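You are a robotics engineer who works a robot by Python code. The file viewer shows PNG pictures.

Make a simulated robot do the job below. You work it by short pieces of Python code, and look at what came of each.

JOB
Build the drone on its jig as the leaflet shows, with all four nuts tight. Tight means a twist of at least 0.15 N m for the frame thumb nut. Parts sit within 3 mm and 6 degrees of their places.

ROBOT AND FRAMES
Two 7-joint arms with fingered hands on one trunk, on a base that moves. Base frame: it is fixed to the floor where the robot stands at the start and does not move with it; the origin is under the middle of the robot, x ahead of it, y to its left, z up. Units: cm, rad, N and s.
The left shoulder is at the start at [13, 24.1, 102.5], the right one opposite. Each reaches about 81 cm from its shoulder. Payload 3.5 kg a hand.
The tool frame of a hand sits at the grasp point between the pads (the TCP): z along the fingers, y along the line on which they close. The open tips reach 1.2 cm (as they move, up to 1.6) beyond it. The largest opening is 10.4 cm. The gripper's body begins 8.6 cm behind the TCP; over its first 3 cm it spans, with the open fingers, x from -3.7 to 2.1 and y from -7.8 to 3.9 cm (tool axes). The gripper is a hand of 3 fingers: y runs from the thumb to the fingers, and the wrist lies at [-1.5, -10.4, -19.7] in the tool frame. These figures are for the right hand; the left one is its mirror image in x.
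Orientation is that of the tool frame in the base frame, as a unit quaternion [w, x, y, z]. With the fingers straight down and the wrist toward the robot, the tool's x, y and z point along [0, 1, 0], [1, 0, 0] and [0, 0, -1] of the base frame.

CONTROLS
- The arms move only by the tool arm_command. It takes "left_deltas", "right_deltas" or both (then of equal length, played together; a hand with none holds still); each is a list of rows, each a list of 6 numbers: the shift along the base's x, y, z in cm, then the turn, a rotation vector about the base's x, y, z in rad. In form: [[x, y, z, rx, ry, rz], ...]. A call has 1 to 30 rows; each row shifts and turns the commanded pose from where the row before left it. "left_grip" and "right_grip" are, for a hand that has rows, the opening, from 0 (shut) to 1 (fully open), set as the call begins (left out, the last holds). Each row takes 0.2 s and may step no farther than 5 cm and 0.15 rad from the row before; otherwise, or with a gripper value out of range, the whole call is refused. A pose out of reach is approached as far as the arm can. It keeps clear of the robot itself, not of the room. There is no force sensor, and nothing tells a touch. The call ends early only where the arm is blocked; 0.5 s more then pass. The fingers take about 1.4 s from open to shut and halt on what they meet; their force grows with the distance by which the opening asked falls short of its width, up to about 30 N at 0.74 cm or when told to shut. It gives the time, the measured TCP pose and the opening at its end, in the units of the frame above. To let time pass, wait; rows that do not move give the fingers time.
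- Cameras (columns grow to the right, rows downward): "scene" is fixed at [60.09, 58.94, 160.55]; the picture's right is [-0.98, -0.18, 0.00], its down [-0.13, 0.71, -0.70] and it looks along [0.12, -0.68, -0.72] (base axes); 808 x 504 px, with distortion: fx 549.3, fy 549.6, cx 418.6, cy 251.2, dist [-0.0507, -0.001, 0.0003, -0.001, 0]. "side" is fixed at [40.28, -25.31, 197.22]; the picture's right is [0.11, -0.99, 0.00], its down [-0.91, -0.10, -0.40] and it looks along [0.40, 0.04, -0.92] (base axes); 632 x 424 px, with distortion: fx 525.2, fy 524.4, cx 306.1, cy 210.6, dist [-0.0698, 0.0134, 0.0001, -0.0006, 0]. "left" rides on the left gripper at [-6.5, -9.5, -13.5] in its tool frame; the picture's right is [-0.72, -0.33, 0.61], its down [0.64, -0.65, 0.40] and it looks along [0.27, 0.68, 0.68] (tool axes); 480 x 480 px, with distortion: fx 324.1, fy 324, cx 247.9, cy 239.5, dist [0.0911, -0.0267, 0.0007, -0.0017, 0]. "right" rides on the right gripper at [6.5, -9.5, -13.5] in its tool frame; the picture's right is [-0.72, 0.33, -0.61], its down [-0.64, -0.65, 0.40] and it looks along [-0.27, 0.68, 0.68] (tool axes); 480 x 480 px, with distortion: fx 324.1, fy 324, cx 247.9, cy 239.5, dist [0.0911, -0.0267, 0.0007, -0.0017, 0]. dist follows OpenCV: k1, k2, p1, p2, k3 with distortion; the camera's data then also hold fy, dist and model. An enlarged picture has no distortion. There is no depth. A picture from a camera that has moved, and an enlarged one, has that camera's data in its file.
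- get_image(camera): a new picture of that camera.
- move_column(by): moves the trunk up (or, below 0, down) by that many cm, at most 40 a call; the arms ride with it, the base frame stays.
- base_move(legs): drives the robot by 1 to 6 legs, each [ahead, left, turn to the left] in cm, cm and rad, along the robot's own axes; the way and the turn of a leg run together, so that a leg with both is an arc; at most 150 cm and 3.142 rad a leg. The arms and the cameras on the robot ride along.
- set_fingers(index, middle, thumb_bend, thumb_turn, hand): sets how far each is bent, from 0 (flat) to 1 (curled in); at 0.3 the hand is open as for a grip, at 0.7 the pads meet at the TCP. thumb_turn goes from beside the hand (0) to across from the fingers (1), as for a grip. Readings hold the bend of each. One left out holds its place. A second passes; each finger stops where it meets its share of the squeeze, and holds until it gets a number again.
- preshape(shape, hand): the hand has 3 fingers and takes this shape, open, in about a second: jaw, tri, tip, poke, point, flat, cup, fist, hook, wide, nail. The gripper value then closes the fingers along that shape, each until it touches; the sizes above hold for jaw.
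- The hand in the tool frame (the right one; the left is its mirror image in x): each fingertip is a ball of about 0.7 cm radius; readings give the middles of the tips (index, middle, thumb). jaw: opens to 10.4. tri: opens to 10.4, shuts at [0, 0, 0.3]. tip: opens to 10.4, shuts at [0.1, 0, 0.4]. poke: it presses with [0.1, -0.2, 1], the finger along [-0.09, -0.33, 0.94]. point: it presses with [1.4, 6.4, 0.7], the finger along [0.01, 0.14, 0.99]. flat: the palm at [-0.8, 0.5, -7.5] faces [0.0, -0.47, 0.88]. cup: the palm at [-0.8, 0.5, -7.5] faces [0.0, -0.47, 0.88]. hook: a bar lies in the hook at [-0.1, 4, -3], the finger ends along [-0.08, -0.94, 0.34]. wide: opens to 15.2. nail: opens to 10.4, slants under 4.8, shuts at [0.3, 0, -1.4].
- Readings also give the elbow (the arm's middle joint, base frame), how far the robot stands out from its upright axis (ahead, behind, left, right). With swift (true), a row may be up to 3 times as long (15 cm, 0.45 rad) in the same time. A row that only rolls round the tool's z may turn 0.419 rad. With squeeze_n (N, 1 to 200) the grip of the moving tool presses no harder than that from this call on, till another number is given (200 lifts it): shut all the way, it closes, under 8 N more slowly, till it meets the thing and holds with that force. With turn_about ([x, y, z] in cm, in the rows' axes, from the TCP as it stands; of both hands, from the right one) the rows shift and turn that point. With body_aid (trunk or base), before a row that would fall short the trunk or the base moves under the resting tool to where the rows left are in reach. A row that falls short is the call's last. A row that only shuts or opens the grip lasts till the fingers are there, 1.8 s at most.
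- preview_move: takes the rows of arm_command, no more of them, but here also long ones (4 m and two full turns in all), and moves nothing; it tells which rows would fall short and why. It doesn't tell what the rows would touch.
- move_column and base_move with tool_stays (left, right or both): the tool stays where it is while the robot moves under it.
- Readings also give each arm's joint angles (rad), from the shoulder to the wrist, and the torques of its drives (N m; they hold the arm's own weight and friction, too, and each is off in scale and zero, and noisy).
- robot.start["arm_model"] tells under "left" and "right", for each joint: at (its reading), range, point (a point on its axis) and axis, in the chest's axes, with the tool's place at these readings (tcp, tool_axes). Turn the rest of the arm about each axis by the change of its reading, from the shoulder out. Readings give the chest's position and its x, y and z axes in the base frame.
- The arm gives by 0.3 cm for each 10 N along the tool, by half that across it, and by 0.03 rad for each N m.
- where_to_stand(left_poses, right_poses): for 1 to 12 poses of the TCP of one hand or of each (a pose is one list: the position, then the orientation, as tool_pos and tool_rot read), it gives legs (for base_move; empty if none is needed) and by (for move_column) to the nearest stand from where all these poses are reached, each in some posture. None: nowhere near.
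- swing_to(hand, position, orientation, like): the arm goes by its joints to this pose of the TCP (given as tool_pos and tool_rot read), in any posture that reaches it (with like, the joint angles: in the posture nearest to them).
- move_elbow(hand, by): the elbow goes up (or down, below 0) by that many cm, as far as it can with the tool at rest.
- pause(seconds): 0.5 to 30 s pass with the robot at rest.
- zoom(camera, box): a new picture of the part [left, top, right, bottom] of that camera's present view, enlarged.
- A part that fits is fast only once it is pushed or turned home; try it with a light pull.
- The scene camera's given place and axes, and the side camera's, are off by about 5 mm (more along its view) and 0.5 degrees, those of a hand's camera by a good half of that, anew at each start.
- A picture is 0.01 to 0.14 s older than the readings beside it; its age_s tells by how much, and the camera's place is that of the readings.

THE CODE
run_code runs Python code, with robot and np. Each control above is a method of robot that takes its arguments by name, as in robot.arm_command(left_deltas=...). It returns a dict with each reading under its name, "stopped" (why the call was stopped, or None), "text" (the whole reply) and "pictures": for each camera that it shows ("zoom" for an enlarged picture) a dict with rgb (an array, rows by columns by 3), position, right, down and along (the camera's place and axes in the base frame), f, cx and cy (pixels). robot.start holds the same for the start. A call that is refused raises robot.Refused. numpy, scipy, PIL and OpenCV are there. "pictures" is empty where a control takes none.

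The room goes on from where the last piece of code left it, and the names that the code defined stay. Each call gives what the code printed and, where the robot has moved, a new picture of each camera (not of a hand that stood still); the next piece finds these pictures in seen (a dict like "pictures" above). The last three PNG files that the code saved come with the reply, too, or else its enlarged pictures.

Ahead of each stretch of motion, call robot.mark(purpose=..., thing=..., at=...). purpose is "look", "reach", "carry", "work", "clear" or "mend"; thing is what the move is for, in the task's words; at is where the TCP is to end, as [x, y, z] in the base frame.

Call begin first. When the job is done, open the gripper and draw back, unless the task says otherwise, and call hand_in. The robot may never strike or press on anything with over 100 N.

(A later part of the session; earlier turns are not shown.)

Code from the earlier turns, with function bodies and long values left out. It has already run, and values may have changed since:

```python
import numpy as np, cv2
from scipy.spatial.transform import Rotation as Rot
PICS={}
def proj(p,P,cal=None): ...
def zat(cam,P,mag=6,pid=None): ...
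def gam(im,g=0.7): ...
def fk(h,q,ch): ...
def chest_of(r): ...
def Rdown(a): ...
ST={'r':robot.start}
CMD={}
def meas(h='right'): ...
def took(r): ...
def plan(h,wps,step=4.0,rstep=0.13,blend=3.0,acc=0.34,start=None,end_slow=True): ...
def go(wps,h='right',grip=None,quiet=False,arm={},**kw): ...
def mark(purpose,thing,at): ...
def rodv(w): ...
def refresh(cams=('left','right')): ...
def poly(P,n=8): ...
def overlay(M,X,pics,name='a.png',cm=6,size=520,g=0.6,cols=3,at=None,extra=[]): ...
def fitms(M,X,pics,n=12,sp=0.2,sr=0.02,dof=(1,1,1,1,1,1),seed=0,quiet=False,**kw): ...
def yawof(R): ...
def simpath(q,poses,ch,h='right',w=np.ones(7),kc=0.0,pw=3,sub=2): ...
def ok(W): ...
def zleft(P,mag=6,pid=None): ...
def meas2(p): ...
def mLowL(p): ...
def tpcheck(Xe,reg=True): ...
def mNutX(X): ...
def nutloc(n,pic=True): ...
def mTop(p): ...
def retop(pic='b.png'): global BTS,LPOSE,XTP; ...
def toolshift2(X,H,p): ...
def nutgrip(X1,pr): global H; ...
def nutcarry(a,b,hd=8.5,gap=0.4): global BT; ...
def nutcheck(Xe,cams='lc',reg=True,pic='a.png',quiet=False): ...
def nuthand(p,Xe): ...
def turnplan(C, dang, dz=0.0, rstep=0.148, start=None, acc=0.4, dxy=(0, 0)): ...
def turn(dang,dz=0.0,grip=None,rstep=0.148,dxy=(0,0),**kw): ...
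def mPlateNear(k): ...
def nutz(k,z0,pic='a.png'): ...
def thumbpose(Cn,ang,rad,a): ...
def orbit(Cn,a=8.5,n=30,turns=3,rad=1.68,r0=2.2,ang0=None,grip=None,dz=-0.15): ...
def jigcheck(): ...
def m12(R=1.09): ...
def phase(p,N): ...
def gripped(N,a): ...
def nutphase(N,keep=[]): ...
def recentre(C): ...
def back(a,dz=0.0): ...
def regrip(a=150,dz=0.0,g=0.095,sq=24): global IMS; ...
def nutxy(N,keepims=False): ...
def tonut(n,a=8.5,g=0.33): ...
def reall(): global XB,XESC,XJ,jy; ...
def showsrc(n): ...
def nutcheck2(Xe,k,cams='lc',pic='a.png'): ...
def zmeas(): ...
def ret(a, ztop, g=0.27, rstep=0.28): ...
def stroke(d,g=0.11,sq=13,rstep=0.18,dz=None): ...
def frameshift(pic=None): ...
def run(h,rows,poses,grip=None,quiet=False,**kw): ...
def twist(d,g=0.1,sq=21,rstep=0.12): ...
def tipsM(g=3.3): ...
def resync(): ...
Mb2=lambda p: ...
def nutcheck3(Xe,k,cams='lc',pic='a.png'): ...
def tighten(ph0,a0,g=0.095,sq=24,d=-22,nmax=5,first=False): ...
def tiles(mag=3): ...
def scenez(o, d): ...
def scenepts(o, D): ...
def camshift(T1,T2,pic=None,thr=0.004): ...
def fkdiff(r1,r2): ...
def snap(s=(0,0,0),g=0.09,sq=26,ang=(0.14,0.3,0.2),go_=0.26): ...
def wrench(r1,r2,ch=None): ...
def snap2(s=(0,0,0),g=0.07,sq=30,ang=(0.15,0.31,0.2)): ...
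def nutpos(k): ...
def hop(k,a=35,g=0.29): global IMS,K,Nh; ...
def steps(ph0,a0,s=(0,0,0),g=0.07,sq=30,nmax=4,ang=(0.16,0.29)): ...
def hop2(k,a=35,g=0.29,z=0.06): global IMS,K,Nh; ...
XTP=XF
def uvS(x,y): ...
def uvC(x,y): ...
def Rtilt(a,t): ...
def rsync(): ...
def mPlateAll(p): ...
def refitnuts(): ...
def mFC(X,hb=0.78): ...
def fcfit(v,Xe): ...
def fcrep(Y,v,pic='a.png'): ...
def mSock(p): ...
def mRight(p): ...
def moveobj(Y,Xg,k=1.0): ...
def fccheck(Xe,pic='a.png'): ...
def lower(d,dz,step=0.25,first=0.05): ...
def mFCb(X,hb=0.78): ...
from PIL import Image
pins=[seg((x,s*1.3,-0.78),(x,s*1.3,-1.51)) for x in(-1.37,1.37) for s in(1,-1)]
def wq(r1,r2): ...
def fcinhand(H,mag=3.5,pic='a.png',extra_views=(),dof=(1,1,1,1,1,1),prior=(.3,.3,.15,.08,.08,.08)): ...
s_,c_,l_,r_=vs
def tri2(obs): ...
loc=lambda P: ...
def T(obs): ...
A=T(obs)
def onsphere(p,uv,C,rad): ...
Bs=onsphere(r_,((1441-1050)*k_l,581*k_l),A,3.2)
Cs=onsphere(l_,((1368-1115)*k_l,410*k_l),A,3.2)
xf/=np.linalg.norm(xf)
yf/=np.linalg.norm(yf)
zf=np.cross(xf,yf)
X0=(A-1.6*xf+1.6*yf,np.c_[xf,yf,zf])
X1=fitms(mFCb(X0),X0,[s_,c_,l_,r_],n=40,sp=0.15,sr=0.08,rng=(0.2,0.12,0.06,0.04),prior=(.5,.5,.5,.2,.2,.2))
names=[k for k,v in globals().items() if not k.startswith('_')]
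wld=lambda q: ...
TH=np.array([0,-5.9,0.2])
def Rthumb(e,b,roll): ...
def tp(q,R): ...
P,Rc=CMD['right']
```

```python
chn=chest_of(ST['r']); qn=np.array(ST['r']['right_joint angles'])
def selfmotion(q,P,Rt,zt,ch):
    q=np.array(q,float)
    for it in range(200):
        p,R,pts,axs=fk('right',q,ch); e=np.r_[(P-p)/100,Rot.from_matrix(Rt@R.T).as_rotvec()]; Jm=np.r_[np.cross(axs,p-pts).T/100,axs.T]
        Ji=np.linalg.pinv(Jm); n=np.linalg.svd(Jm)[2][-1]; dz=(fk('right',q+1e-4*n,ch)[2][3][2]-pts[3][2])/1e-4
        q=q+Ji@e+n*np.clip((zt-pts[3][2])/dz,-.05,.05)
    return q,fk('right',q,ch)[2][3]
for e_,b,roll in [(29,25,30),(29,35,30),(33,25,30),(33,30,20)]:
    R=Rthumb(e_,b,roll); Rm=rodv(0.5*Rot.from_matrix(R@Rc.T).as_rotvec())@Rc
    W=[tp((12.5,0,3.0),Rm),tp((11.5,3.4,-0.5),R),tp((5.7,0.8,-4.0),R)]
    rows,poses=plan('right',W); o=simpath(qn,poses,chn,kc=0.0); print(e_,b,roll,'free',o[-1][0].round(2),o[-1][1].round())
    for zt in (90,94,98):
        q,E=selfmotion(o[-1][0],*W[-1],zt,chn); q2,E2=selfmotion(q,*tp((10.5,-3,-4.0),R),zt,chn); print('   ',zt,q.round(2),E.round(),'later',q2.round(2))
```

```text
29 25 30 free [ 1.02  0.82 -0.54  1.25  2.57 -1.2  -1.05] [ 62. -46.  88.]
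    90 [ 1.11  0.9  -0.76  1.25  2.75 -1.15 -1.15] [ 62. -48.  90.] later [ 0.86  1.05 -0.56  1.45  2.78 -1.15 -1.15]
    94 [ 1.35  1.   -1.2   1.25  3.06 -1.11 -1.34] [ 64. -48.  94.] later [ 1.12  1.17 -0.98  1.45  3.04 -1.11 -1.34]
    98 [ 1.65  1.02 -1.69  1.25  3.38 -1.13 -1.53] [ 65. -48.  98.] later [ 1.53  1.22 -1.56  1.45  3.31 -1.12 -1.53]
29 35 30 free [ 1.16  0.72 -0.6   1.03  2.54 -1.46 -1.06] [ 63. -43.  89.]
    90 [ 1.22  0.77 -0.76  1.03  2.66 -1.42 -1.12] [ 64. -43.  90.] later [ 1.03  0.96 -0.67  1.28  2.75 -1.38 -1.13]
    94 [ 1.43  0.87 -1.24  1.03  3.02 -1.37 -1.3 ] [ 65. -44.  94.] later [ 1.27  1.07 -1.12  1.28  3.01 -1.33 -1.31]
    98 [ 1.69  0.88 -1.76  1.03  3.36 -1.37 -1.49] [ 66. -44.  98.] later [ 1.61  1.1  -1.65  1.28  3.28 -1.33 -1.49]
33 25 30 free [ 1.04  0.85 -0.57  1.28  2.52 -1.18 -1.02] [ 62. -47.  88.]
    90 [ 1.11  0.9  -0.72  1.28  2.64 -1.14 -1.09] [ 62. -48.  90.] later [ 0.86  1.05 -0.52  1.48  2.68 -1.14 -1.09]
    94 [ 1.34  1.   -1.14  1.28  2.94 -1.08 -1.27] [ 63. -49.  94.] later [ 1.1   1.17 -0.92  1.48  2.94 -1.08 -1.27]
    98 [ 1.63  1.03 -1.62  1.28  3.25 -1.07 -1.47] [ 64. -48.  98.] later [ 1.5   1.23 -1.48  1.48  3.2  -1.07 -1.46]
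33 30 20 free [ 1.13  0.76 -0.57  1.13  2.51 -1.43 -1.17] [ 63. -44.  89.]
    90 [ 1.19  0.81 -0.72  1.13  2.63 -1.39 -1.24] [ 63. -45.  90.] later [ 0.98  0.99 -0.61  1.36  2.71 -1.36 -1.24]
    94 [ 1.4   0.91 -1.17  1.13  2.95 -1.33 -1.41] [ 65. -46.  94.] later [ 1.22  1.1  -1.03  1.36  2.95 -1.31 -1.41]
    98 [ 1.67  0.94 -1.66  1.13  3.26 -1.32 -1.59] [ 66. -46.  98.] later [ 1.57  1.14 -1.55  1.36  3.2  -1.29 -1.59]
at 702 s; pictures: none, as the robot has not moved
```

```python
BE=22
aR=yawof(XTP[1])+180+BE; print(aR)
RR=Rdown(aR)
IT=np.array([1.2,10.6,-1.9])
def ip(q,R=None):
    R=RR if R is None else R
    return (wld(q)-R@IT,R)
P,Rc=CMD['right']
Wst=ip((12.5,3.4,2.5)); print(loc(Wst[0]))
W=[(wld((10,0.5,6)),Rtilt(50,-62)),(wld((16,3,6.5)),Rtilt(85,-20)),Wst]
good=ok(W); print(good)
rows,poses=plan('right',W); o=simpath(qn,poses,chn,kc=0.0); print([ (int(e[2]),round(q[4],1),round(q[5],1)) for q,e in o], o[-1][1])
for q_ in [(5.7,0.8,-4.0),(11,-3,-4)]:
    print(selfmotion(o[-1][0],*ip(q_),100,chn))
```

```text
120.14236369097905
[21.88   8.485  0.61 ]
19 rows: every row is in reach
elbow min z 93 max u 64 end [ 66. -44.  99.] min margins [1.38 1.25 1.92 0.84 0.06 0.01 1.52] q end [ 1.58  0.85 -0.61  0.87  1.61 -1.99 -1.48]
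True
[(93, np.float64(2.8), np.float64(-0.8)), (94, np.float64(2.8), np.float64(-0.9)), (95, np.float64(2.6), np.float64(-1.0)), (96, np.float64(2.5), np.float64(-1.0)), (97, np.float64(2.4), np.float64(-1.1)), (97, np.float64(2.3), np.float64(-1.2)), (97, np.float64(2.3), np.float64(-1.3)), (97, np.float64(2.2), np.float64(-1.4)), (98, np.float64(2.2), np.float64(-1.5)), (98, np.float64(2.1), np.float64(-1.6)), (99, np.float64(2.0), np.float64(-1.6)), (100, np.float64(2.0), np.float64(-1.7)), (100, np.float64(2.0), np.float64(-1.7)), (100, np.float64(1.9), np.float64(-1.8)), (100, np.float64(1.9), np.float64(-1.8)), (100, np.float64(1.9), np.float64(-1.8)), (100, np.float64(1.8), np.float64(-1.9)), (100, np.float64(1.8), np.float64(-1.9)), (100, np.float64(1.8), np.float64(-1.9))] [ 65.872 -45.496 100.25 ]
(array([ 1.709,  0.997, -1.334,  1.175,  2.085, -1.503, -1.404]), array([ 65.199, -47.337, 100.   ]))
(array([ 1.622,  1.209, -1.264,  1.39 ,  2.106, -1.501, -1.405]), array([ 62.185, -53.117, 100.   ]))
at 702 s; pictures: scene, side
```

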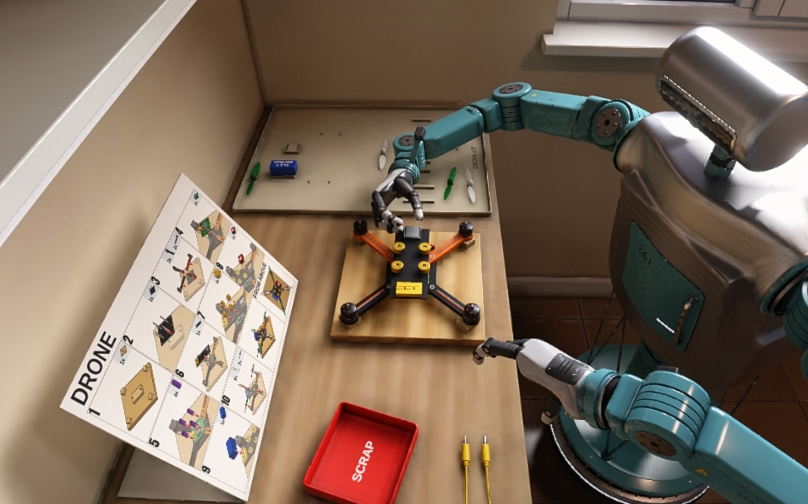

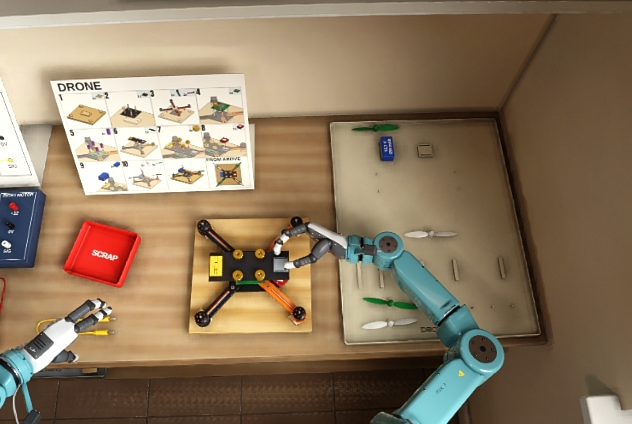

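```python
Wst=ip((12.3,3.4,-1.0))
W=[(wld((10,0.5,5.5)),Rtilt(50,-62)),(wld((16,3,4.0)),Rtilt(88,-18)),Wst]
good=ok(W); print(good)
if good:
    mark('mend','flight controller',ip((5.7,0.8,-4.0))[0])
    go(W)
    r=took(robot.preshape(shape='point',hand='right')); print(r['right_fingertips'],r['right_bend'])
    r=took(robot.set_fingers(index=0.0,hand='right')); print(r['right_fingertips'],r['right_bend'])
    refresh(); Pq=wld((12,2,-1))
    vs=[zat('side',wld((14,3,0)),3.5),zat('scene',wld((14,3,0)),3.5),zleft(wld((12,2,0)),3)]
    ims=[np.array(Image.fromarray(gam(v['rgb'],0.6)).resize((int(v['rgb'].shape[1]*480/v['rgb'].shape[0]),480))) for v in vs]
    Image.fromarray(np.hstack(ims)).save('a.png')
```

```text
19 rows: every row is in reach
elbow min z 93 max u 64 end [ 66. -45.  97.] min margins [1.47 1.26 1.92 0.86 0.06 0.08 1.49] q end [ 1.5   0.86 -0.61  0.9   1.62 -1.93 -1.52]
True
t 706.0 right [ 84.88 -29.55  84.29] a 120.3 z [-0.011  0.009 -1.   ] w 2.53 | meas-cmd [-0.391 -0.079  0.099] [ 9.51  10.848  2.209] | elbow [65.42, -45.95, 98.08] q [1.55, 0.916, -0.791, 0.909, 1.768, -1.866, -1.518] 
[[1.31, 6.51, -0.13], [-1.0, -0.82, -5.09], [1.74, 3.45, -2.8]] [0.27, 0.97, 1.0, 0.6]
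[[0.99, 7.79, -0.68], [-0.96, -0.74, -5.7], [1.77, 3.03, -2.69]] [0.17, 1.0, 0.99, 0.87]
at 709 s; pictures: scene, right, side, a.png
```

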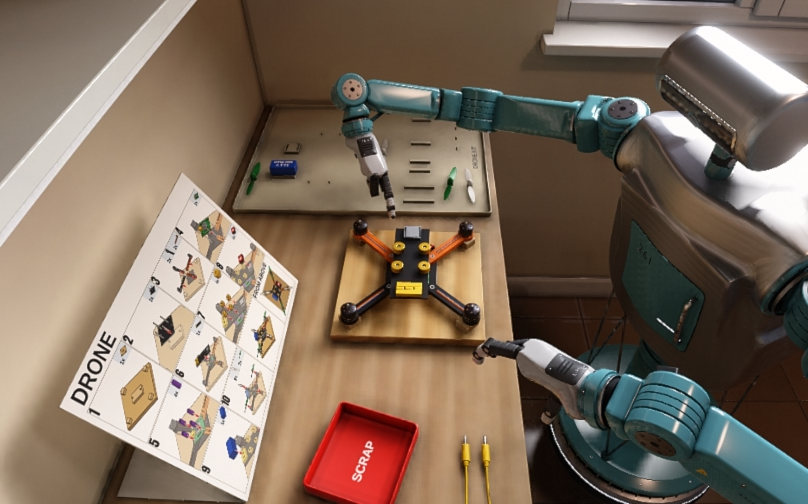

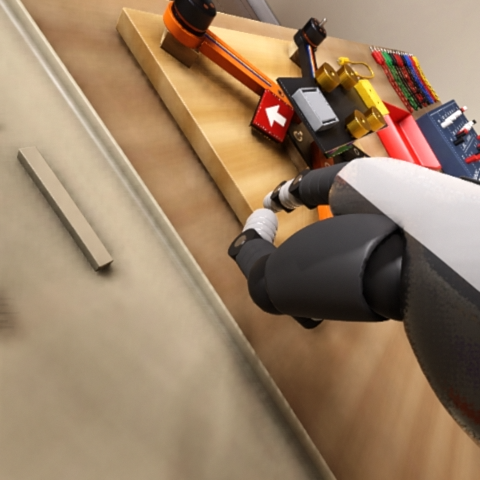

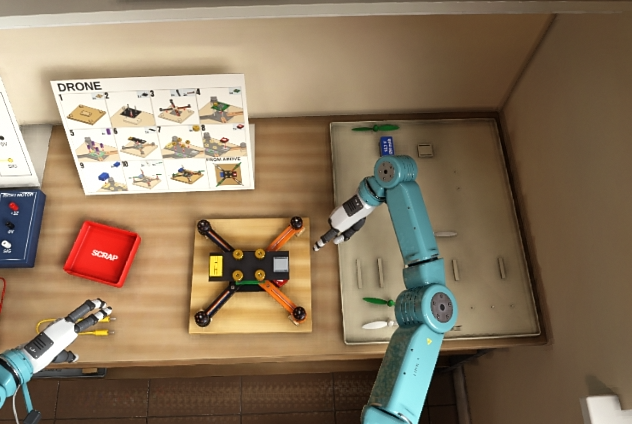

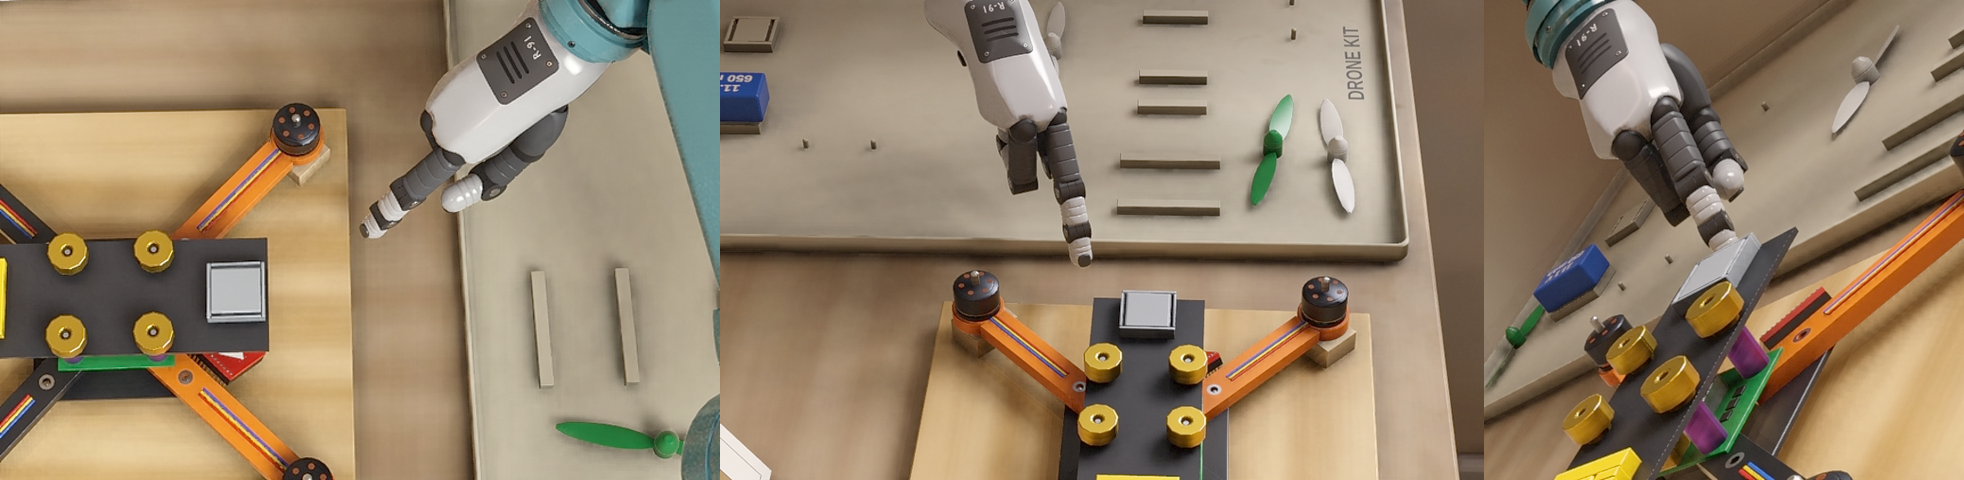

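```python
r=robot.get_image(camera='right'); print({k:v for k,v in r.items() if k.startswith('right') or k=='time_s'}); print(r['text'][:500])
pr=zat('right',wld((8,0,-3)),2.5); Image.fromarray(gam(pr['rgb'],0.6)).resize((960,960)).save('a.png')
```

```text
{}
taken
at 709 s; pictures: a.png
```

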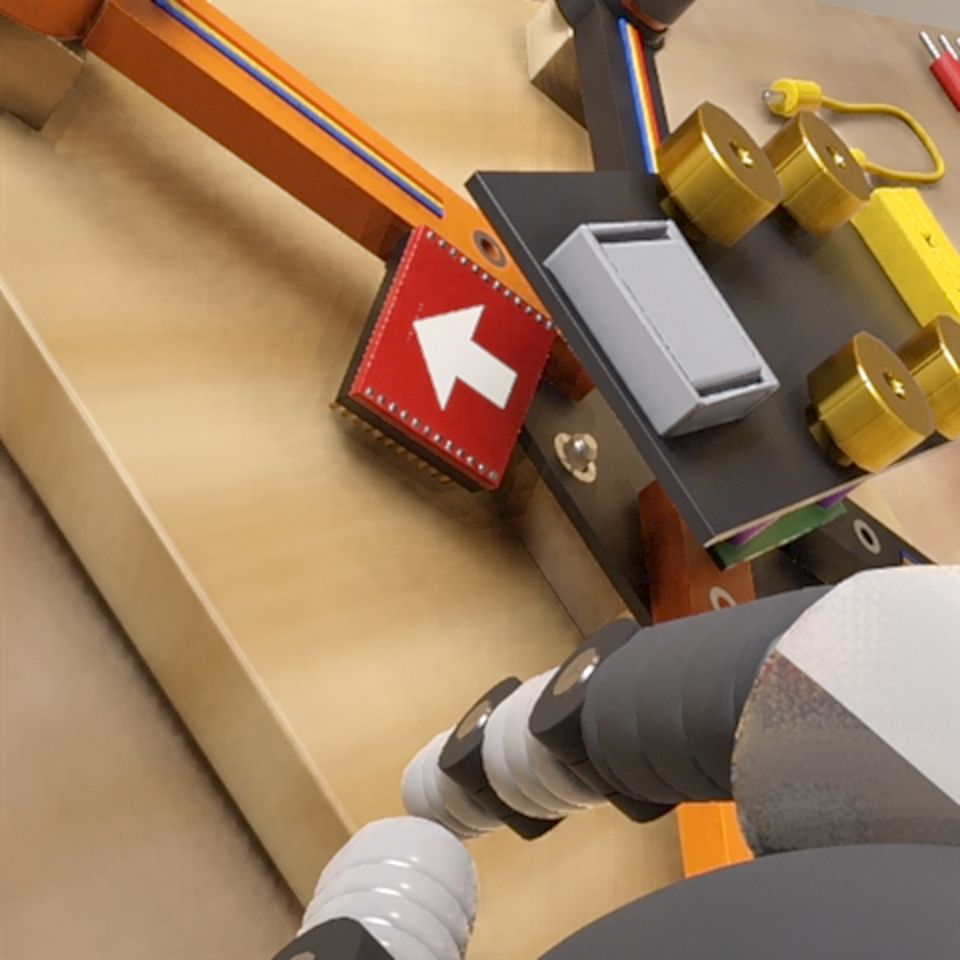

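```python
P,R=meas(); c,Rm=meas2(pr)
tip=c+Rm@[0.99,7.79,-0.68]; print(loc(tip))
def ball(C,r=0.68):
    def f(p):
        d=np.array(p['position'])-C; d/=np.linalg.norm(d); a=np.cross(d,[0,0,1.]); a/=np.linalg.norm(a); b=np.cross(d,a)
        return poly([C+r*(a*np.cos(t)+b*np.sin(t)) for t in np.linspace(0,2*np.pi,16,endpoint=False)],2)
    return f
I3=(np.zeros(3),np.eye(3))
vs=[zat('side',tip+[0,-1,2],6),zat('scene',tip+[0,-1,2],6),zat('right',tip,2.2)]
overlay(ball(tip),I3,vs,name='a.png',cm=5,size=640,at=tip+[0,-1,2])
print(ST['r']['text'])
```

```text
[14.704  4.43  -2.081]
time_s: 708.9
left_tool_pos: [53.9, 18.4, 95.18]
left_tool_rot: [0.166, 0.852, 0.486, 0.098]
left_width: 10.37
left_shape: jaw
left_bend: [0.3, 0.3, 0.3, 0.97]
left_fingertips: [[-0.63, 5.79, 0.35], [1.09, 6.02, 0.39], [0.03, -5.87, 0.17]]
left_joint angles: [1.71, 1.065, -1.122, 1.981, 1.796, -0.857, -0.211]
left_joint torques: [11.8, 0.39, 5.58, 0.77, 0.2, 0.62, 0.06]
left_elbow: [14.36, 35.31, 100.92]
right_tool_pos: [84.86, -29.53, 84.32]
right_tool_rot: [-0.004, -0.26, 0.966, 0.005]
right_width: 3.66
right_shape: fingers
right_bend: [0.17, 1.0, 0.99, 0.87]
right_fingertips: [[0.99, 7.79, -0.68], [-0.96, -0.74, -5.7], [1.77, 3.03, -2.69]]
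right_joint angles: [1.55, 0.916, -0.791, 0.911, 1.768, -1.866, -1.515]
right_joint torques: [12.32, 3.89, 4.09, 2.52, 0.61, -0.02, 0.04]
right_elbow: [65.42, -45.95, 98.08]
trunk travel left (down, up): [-12.7, 62.7]
robot x, y, heading: [13.39, -22.56, 0.536]
stands out: [62.7, 24.0, 56.4, 58.5]
chest position: [23.15, -16.59, 103.24]
chest axes: [[0.8181, 0.4866, -0.3066], [-0.5112, 0.8595, 0.0], [0.2635, 0.1567, 0.9519]]
at 709 s; pictures: a.png
```

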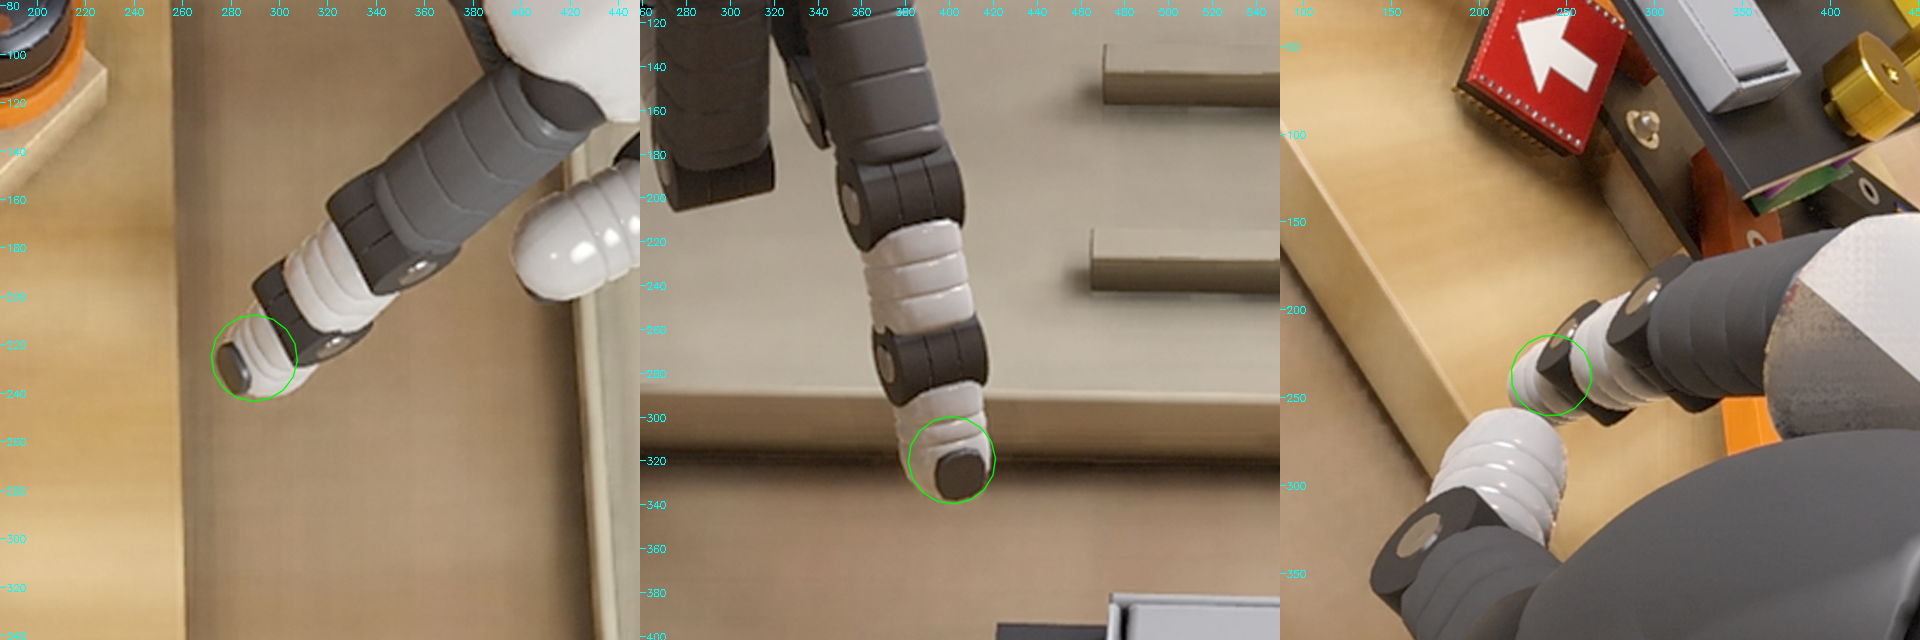

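```python
r=took(robot.set_fingers(index=0.0,hand='right')); print(r['right_fingertips'],r['right_bend'],r['stopped']); print([l for l in r['text'].split('\n') if ':' not in l[:30]])
```

```text
[[1.0, 8.69, -1.33], [-0.96, -0.74, -5.7], [1.77, 3.03, -2.69]] [0.08, 1.0, 0.99, 0.87] None
[]
at 710 s; pictures: scene, right, side
```

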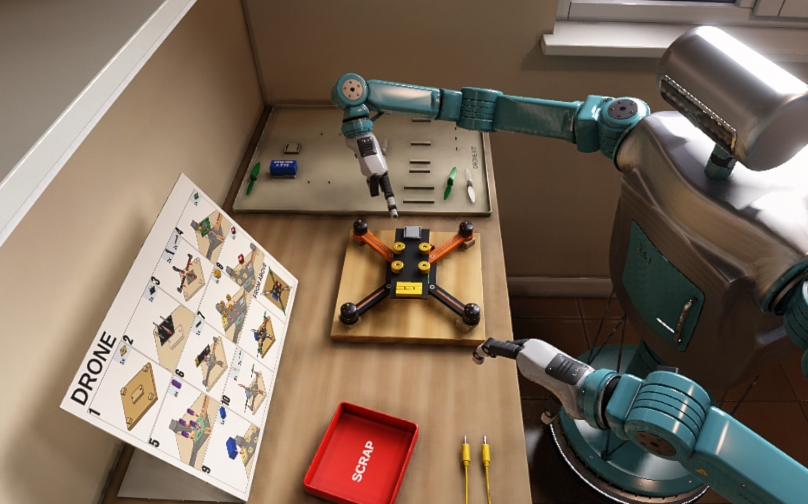

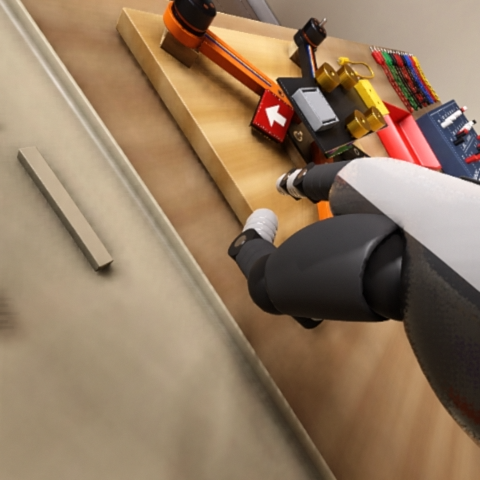

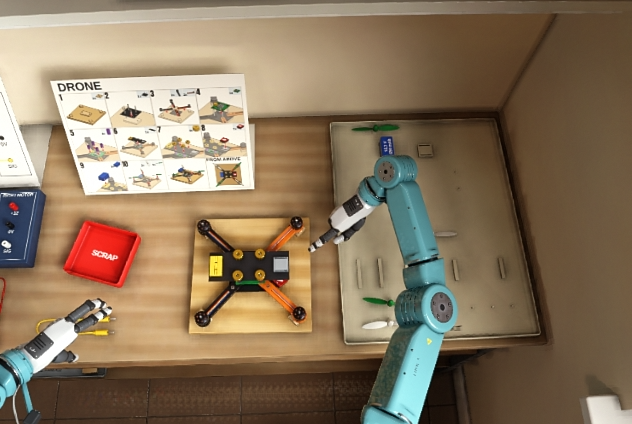

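```python
r=took(robot.set_fingers(index=0.0,hand='right')); print(r['right_fingertips'],r['right_bend'],r['stopped'])
refresh(); pr=zat('right',wld((12,2,-1)),2.0); c,Rm=meas2(pr); C=c+Rm@[0.5,4.5,-3.5]
vs=[zat('side',C,6),zat('scene',C,6),zleft(C,4.5)]
tips=[c+Rm@np.array(t) for t in r['right_fingertips']]
for n_,v in zip('abc',vs): Image.fromarray(gam(v['rgb'],0.55)).resize((v['rgb'].shape[1]*2,v['rgb'].shape[0]*2),Image.LANCZOS).save(n_+'.png')
print([np.round(np.array(proj(v,tips[0]))*2) for v in vs])
```

```text
[[1.05, 8.92, -1.89], [-0.96, -0.74, -5.7], [1.77, 3.03, -2.69]] [0.05, 1.0, 0.99, 0.87] None
[array([[426., 560.]]), array([[924., 733.]]), array([[537., 628.]])]
at 712 s; pictures: scene, right, side, a.png, b.png, c.png
```

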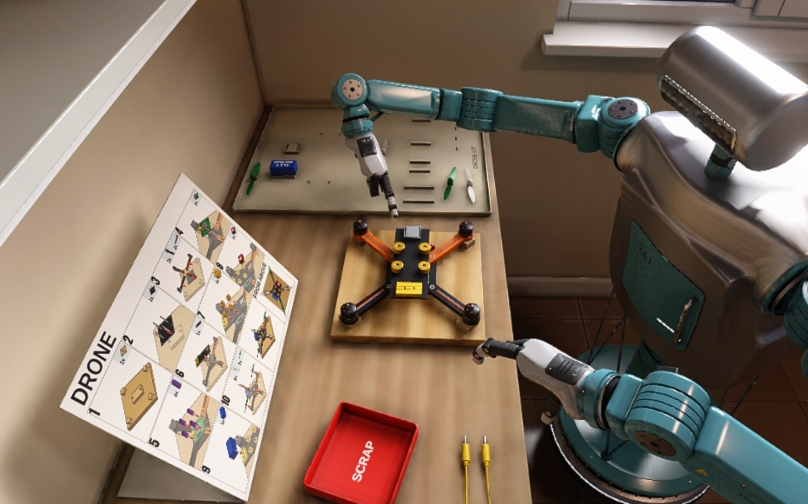

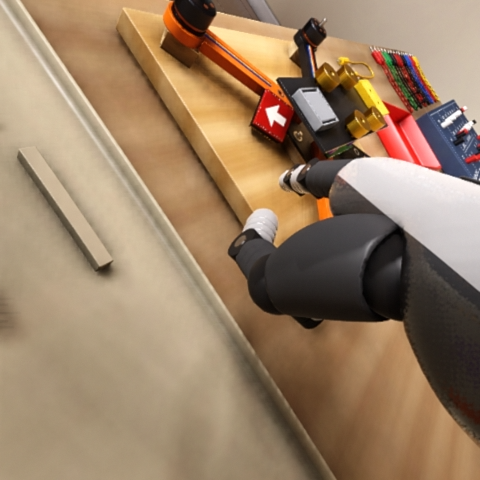

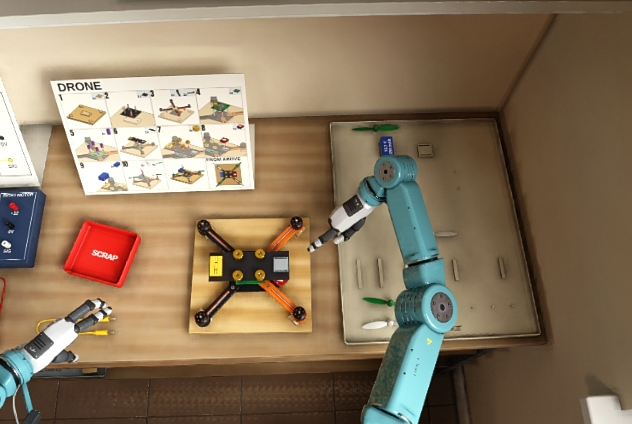

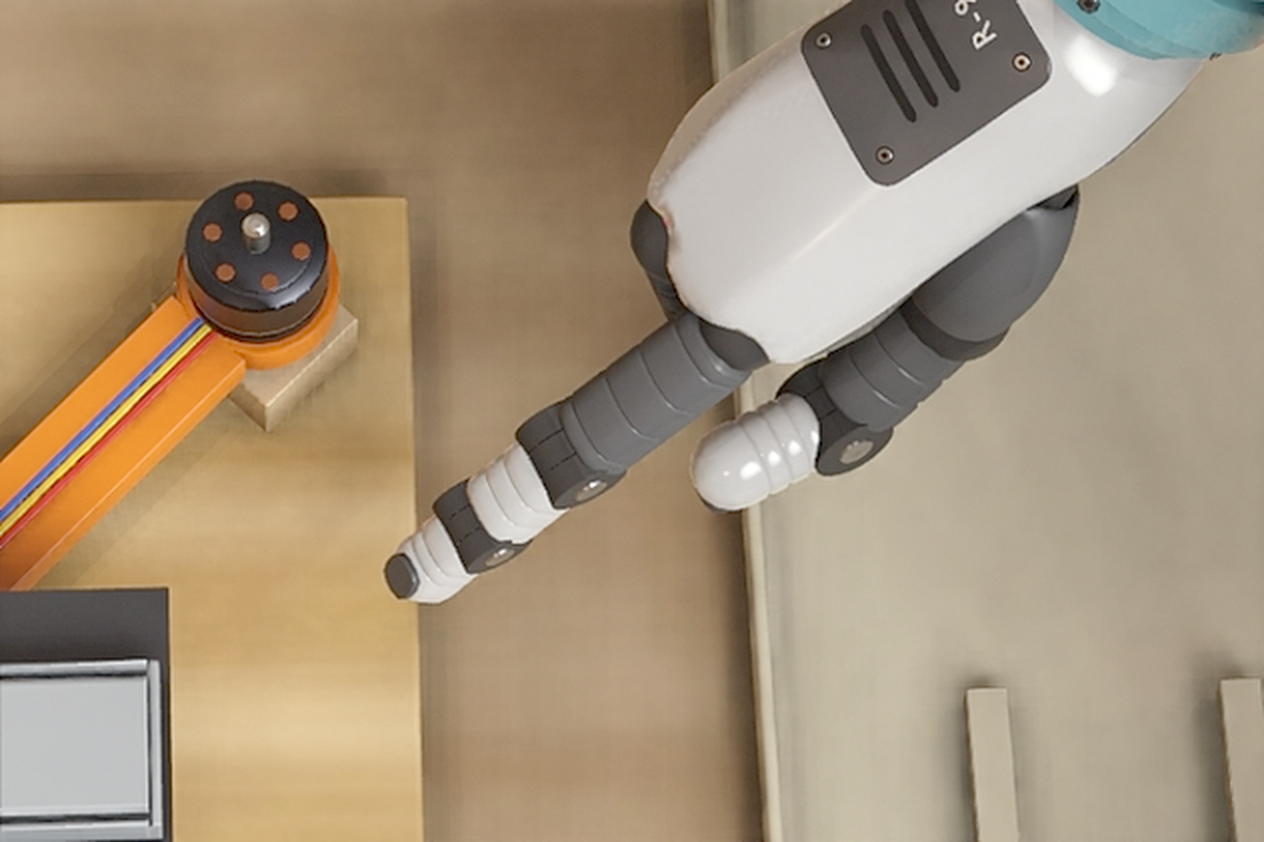

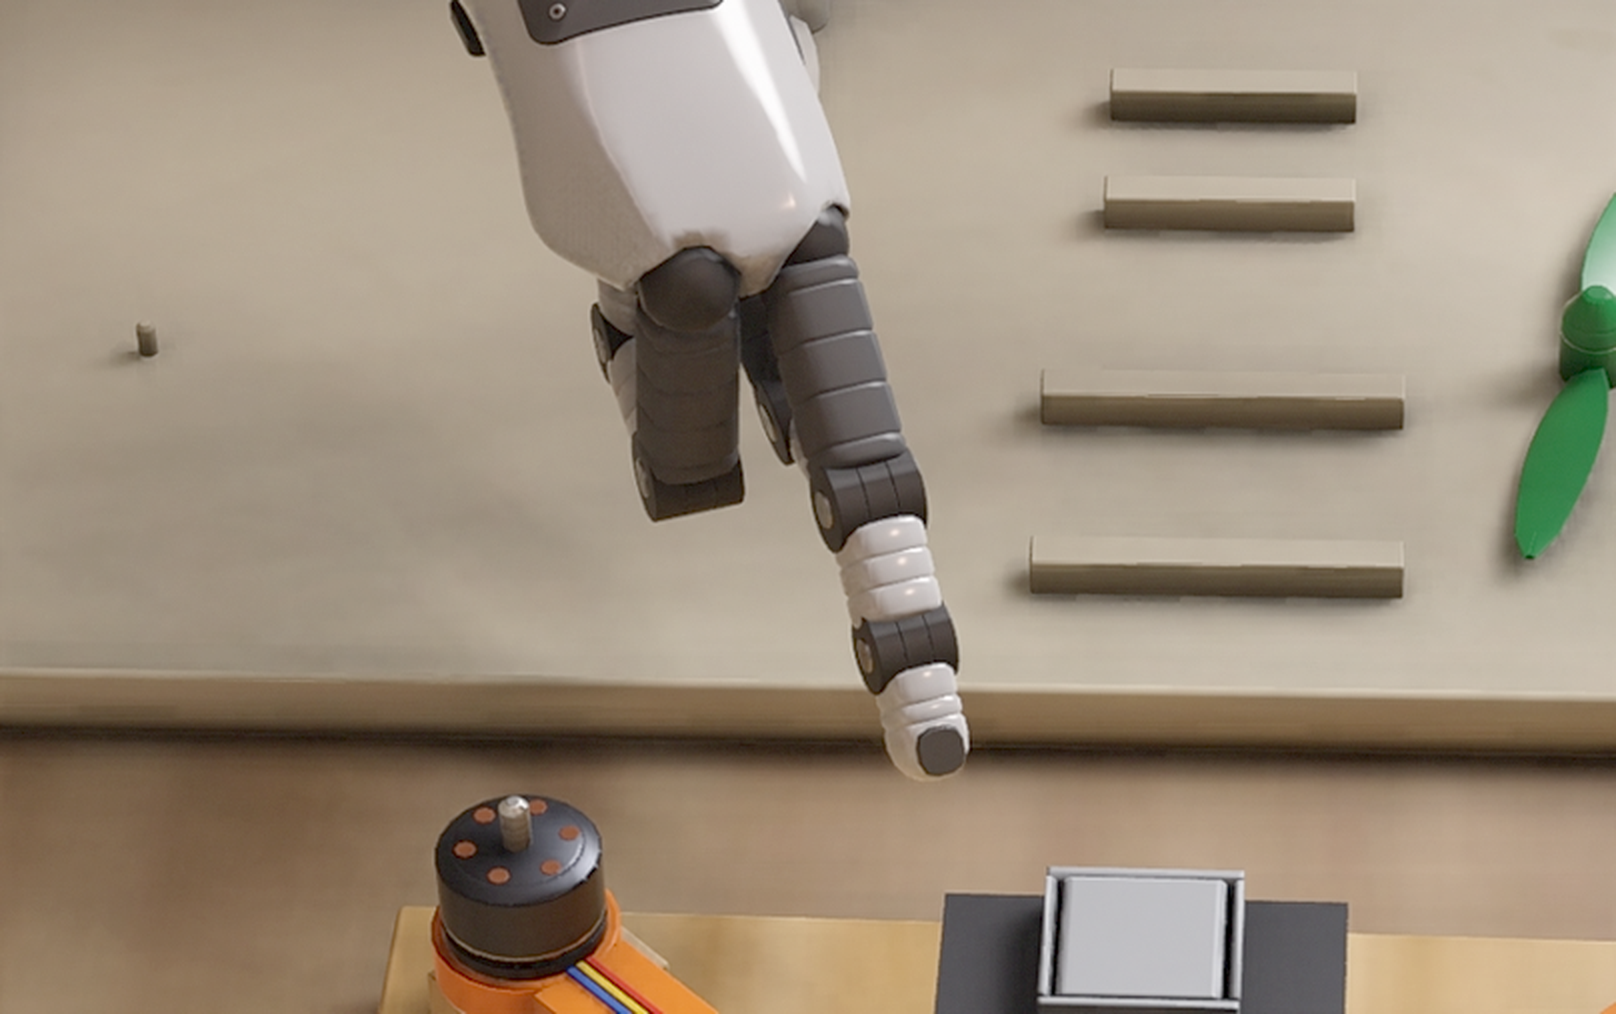

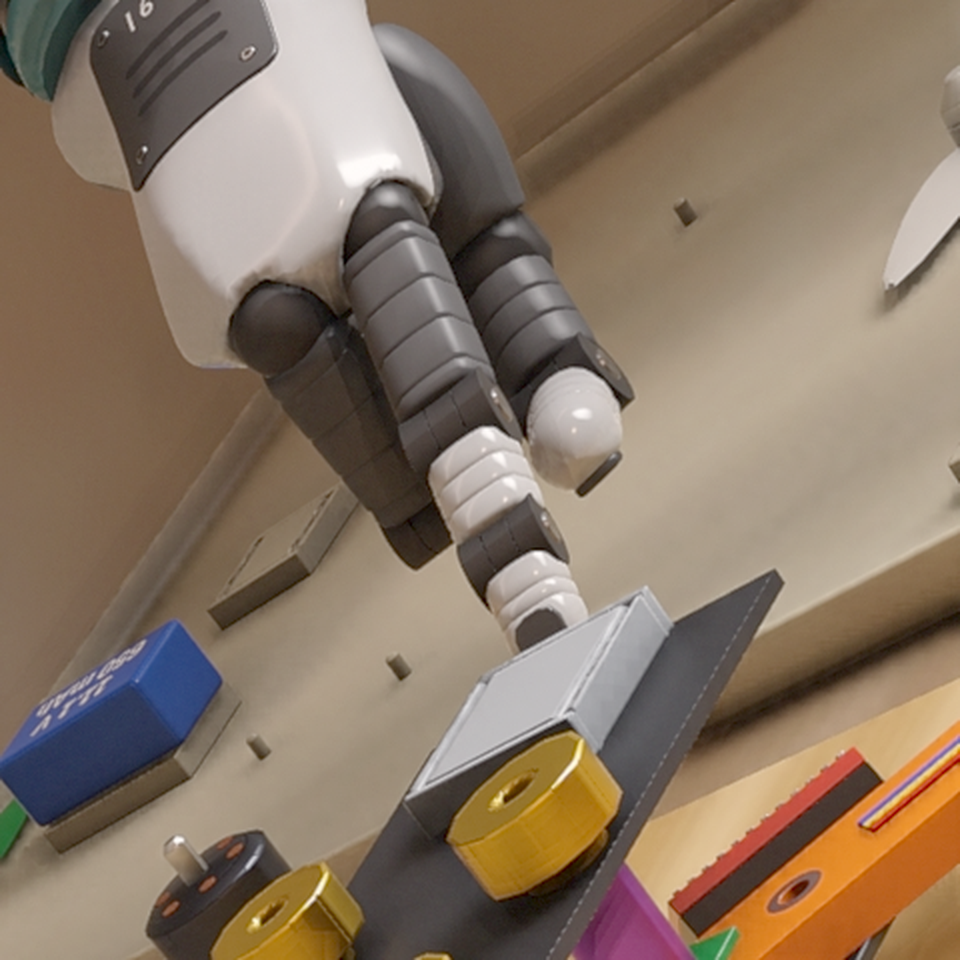

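```python
S_,C_,L_=vs
def tt(obs): 
    P_=T([(p,(u_/2,v_/2)) for p,(u_,v_) in obs]); return Rm.T@(P_-c)
print('DIP near pin',tt([(S_,(502,553)),(L_,(545,520))]))
print('PIP near pin',tt([(S_,(593,488)),(L_,(499,403))]))
print('thumb IP pin',tt([(S_,(855,450)),(L_,(603,360))]))
print('DIP centre',tt([(S_,(480,530)),(C_,(905,648)),(L_,(513,548))]))
print('PIP centre',tt([(S_,(570,458)),(C_,(868,497)),(L_,(458,430))]))
print('MCP centre',tt([(S_,(735,335)),(C_,(805,255)),(L_,(388,232))]))
print('middle PIP centre',tt([(C_,(688,480)),(L_,(418,525))]))
print('tip',tt([(S_,(420,570)),(C_,(925,738))]))
```

```text
DIP near pin [ 1.87   7.753 -3.06 ]
PIP near pin [ 1.939  5.996 -4.804]
thumb IP pin [ 2.592  0.768 -2.96 ]
DIP centre [ 1.187  7.9   -2.982]
PIP centre [ 1.176  6.125 -4.882]
MCP centre [ 1.248  2.952 -7.792]
middle PIP centre [-1.171  2.577 -3.163]
tip [ 1.087  9.049 -1.818]
at 712 s; pictures: none, as the robot has not moved
```

```python
P,Rc=CMD['right']
d=wld((12.3,3.2,-1.0))-(c+Rm@np.array([1.07,9.0,-1.85])); d[2]=0; print(d)
go([(P+d,Rc)],arm=dict(squeeze_n=30))
r=took(robot.set_fingers(index=0.0,thumb_bend=0.0,thumb_turn=0.0,hand='right')); print(r['right_fingertips'],r['right_bend'],r['stopped'])
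refresh(); pr=zat('right',wld((12,2,-1)),2.0); c,Rm=meas2(pr); C=c+Rm@[0.5,4.5,-3.5]
vs=[zat('side',C,6),zat('scene',C,6),zleft(C,4.5)]
for n_,v in zip('abc',vs): Image.fromarray(gam(v['rgb'],0.55)).resize((v['rgb'].shape[1]*2,v['rgb'].shape[0]*2),Image.LANCZOS).save(n_+'.png')
```

```text
[-0.894  1.206  0.   ]
t 712.1 right [ 83.94 -28.33  84.2 ] a 120.0 z [-0.007  0.004 -1.   ] w 5.08 | meas-cmd [-0.437 -0.065  0.009] [ 4.233  7.353 -2.174] | elbow [65.09, -46.36, 97.27] q [1.515, 0.932, -0.777, 1.004, 1.787, -1.838, -1.45] 
[[1.15, 9.56, -2.49], [-0.96, -0.74, -5.7], [6.14, -6.87, -1.9]] [0.0, 1.0, 0.24, 0.57] None
at 713 s; pictures: scene, right, side, a.png, b.png, c.png
```

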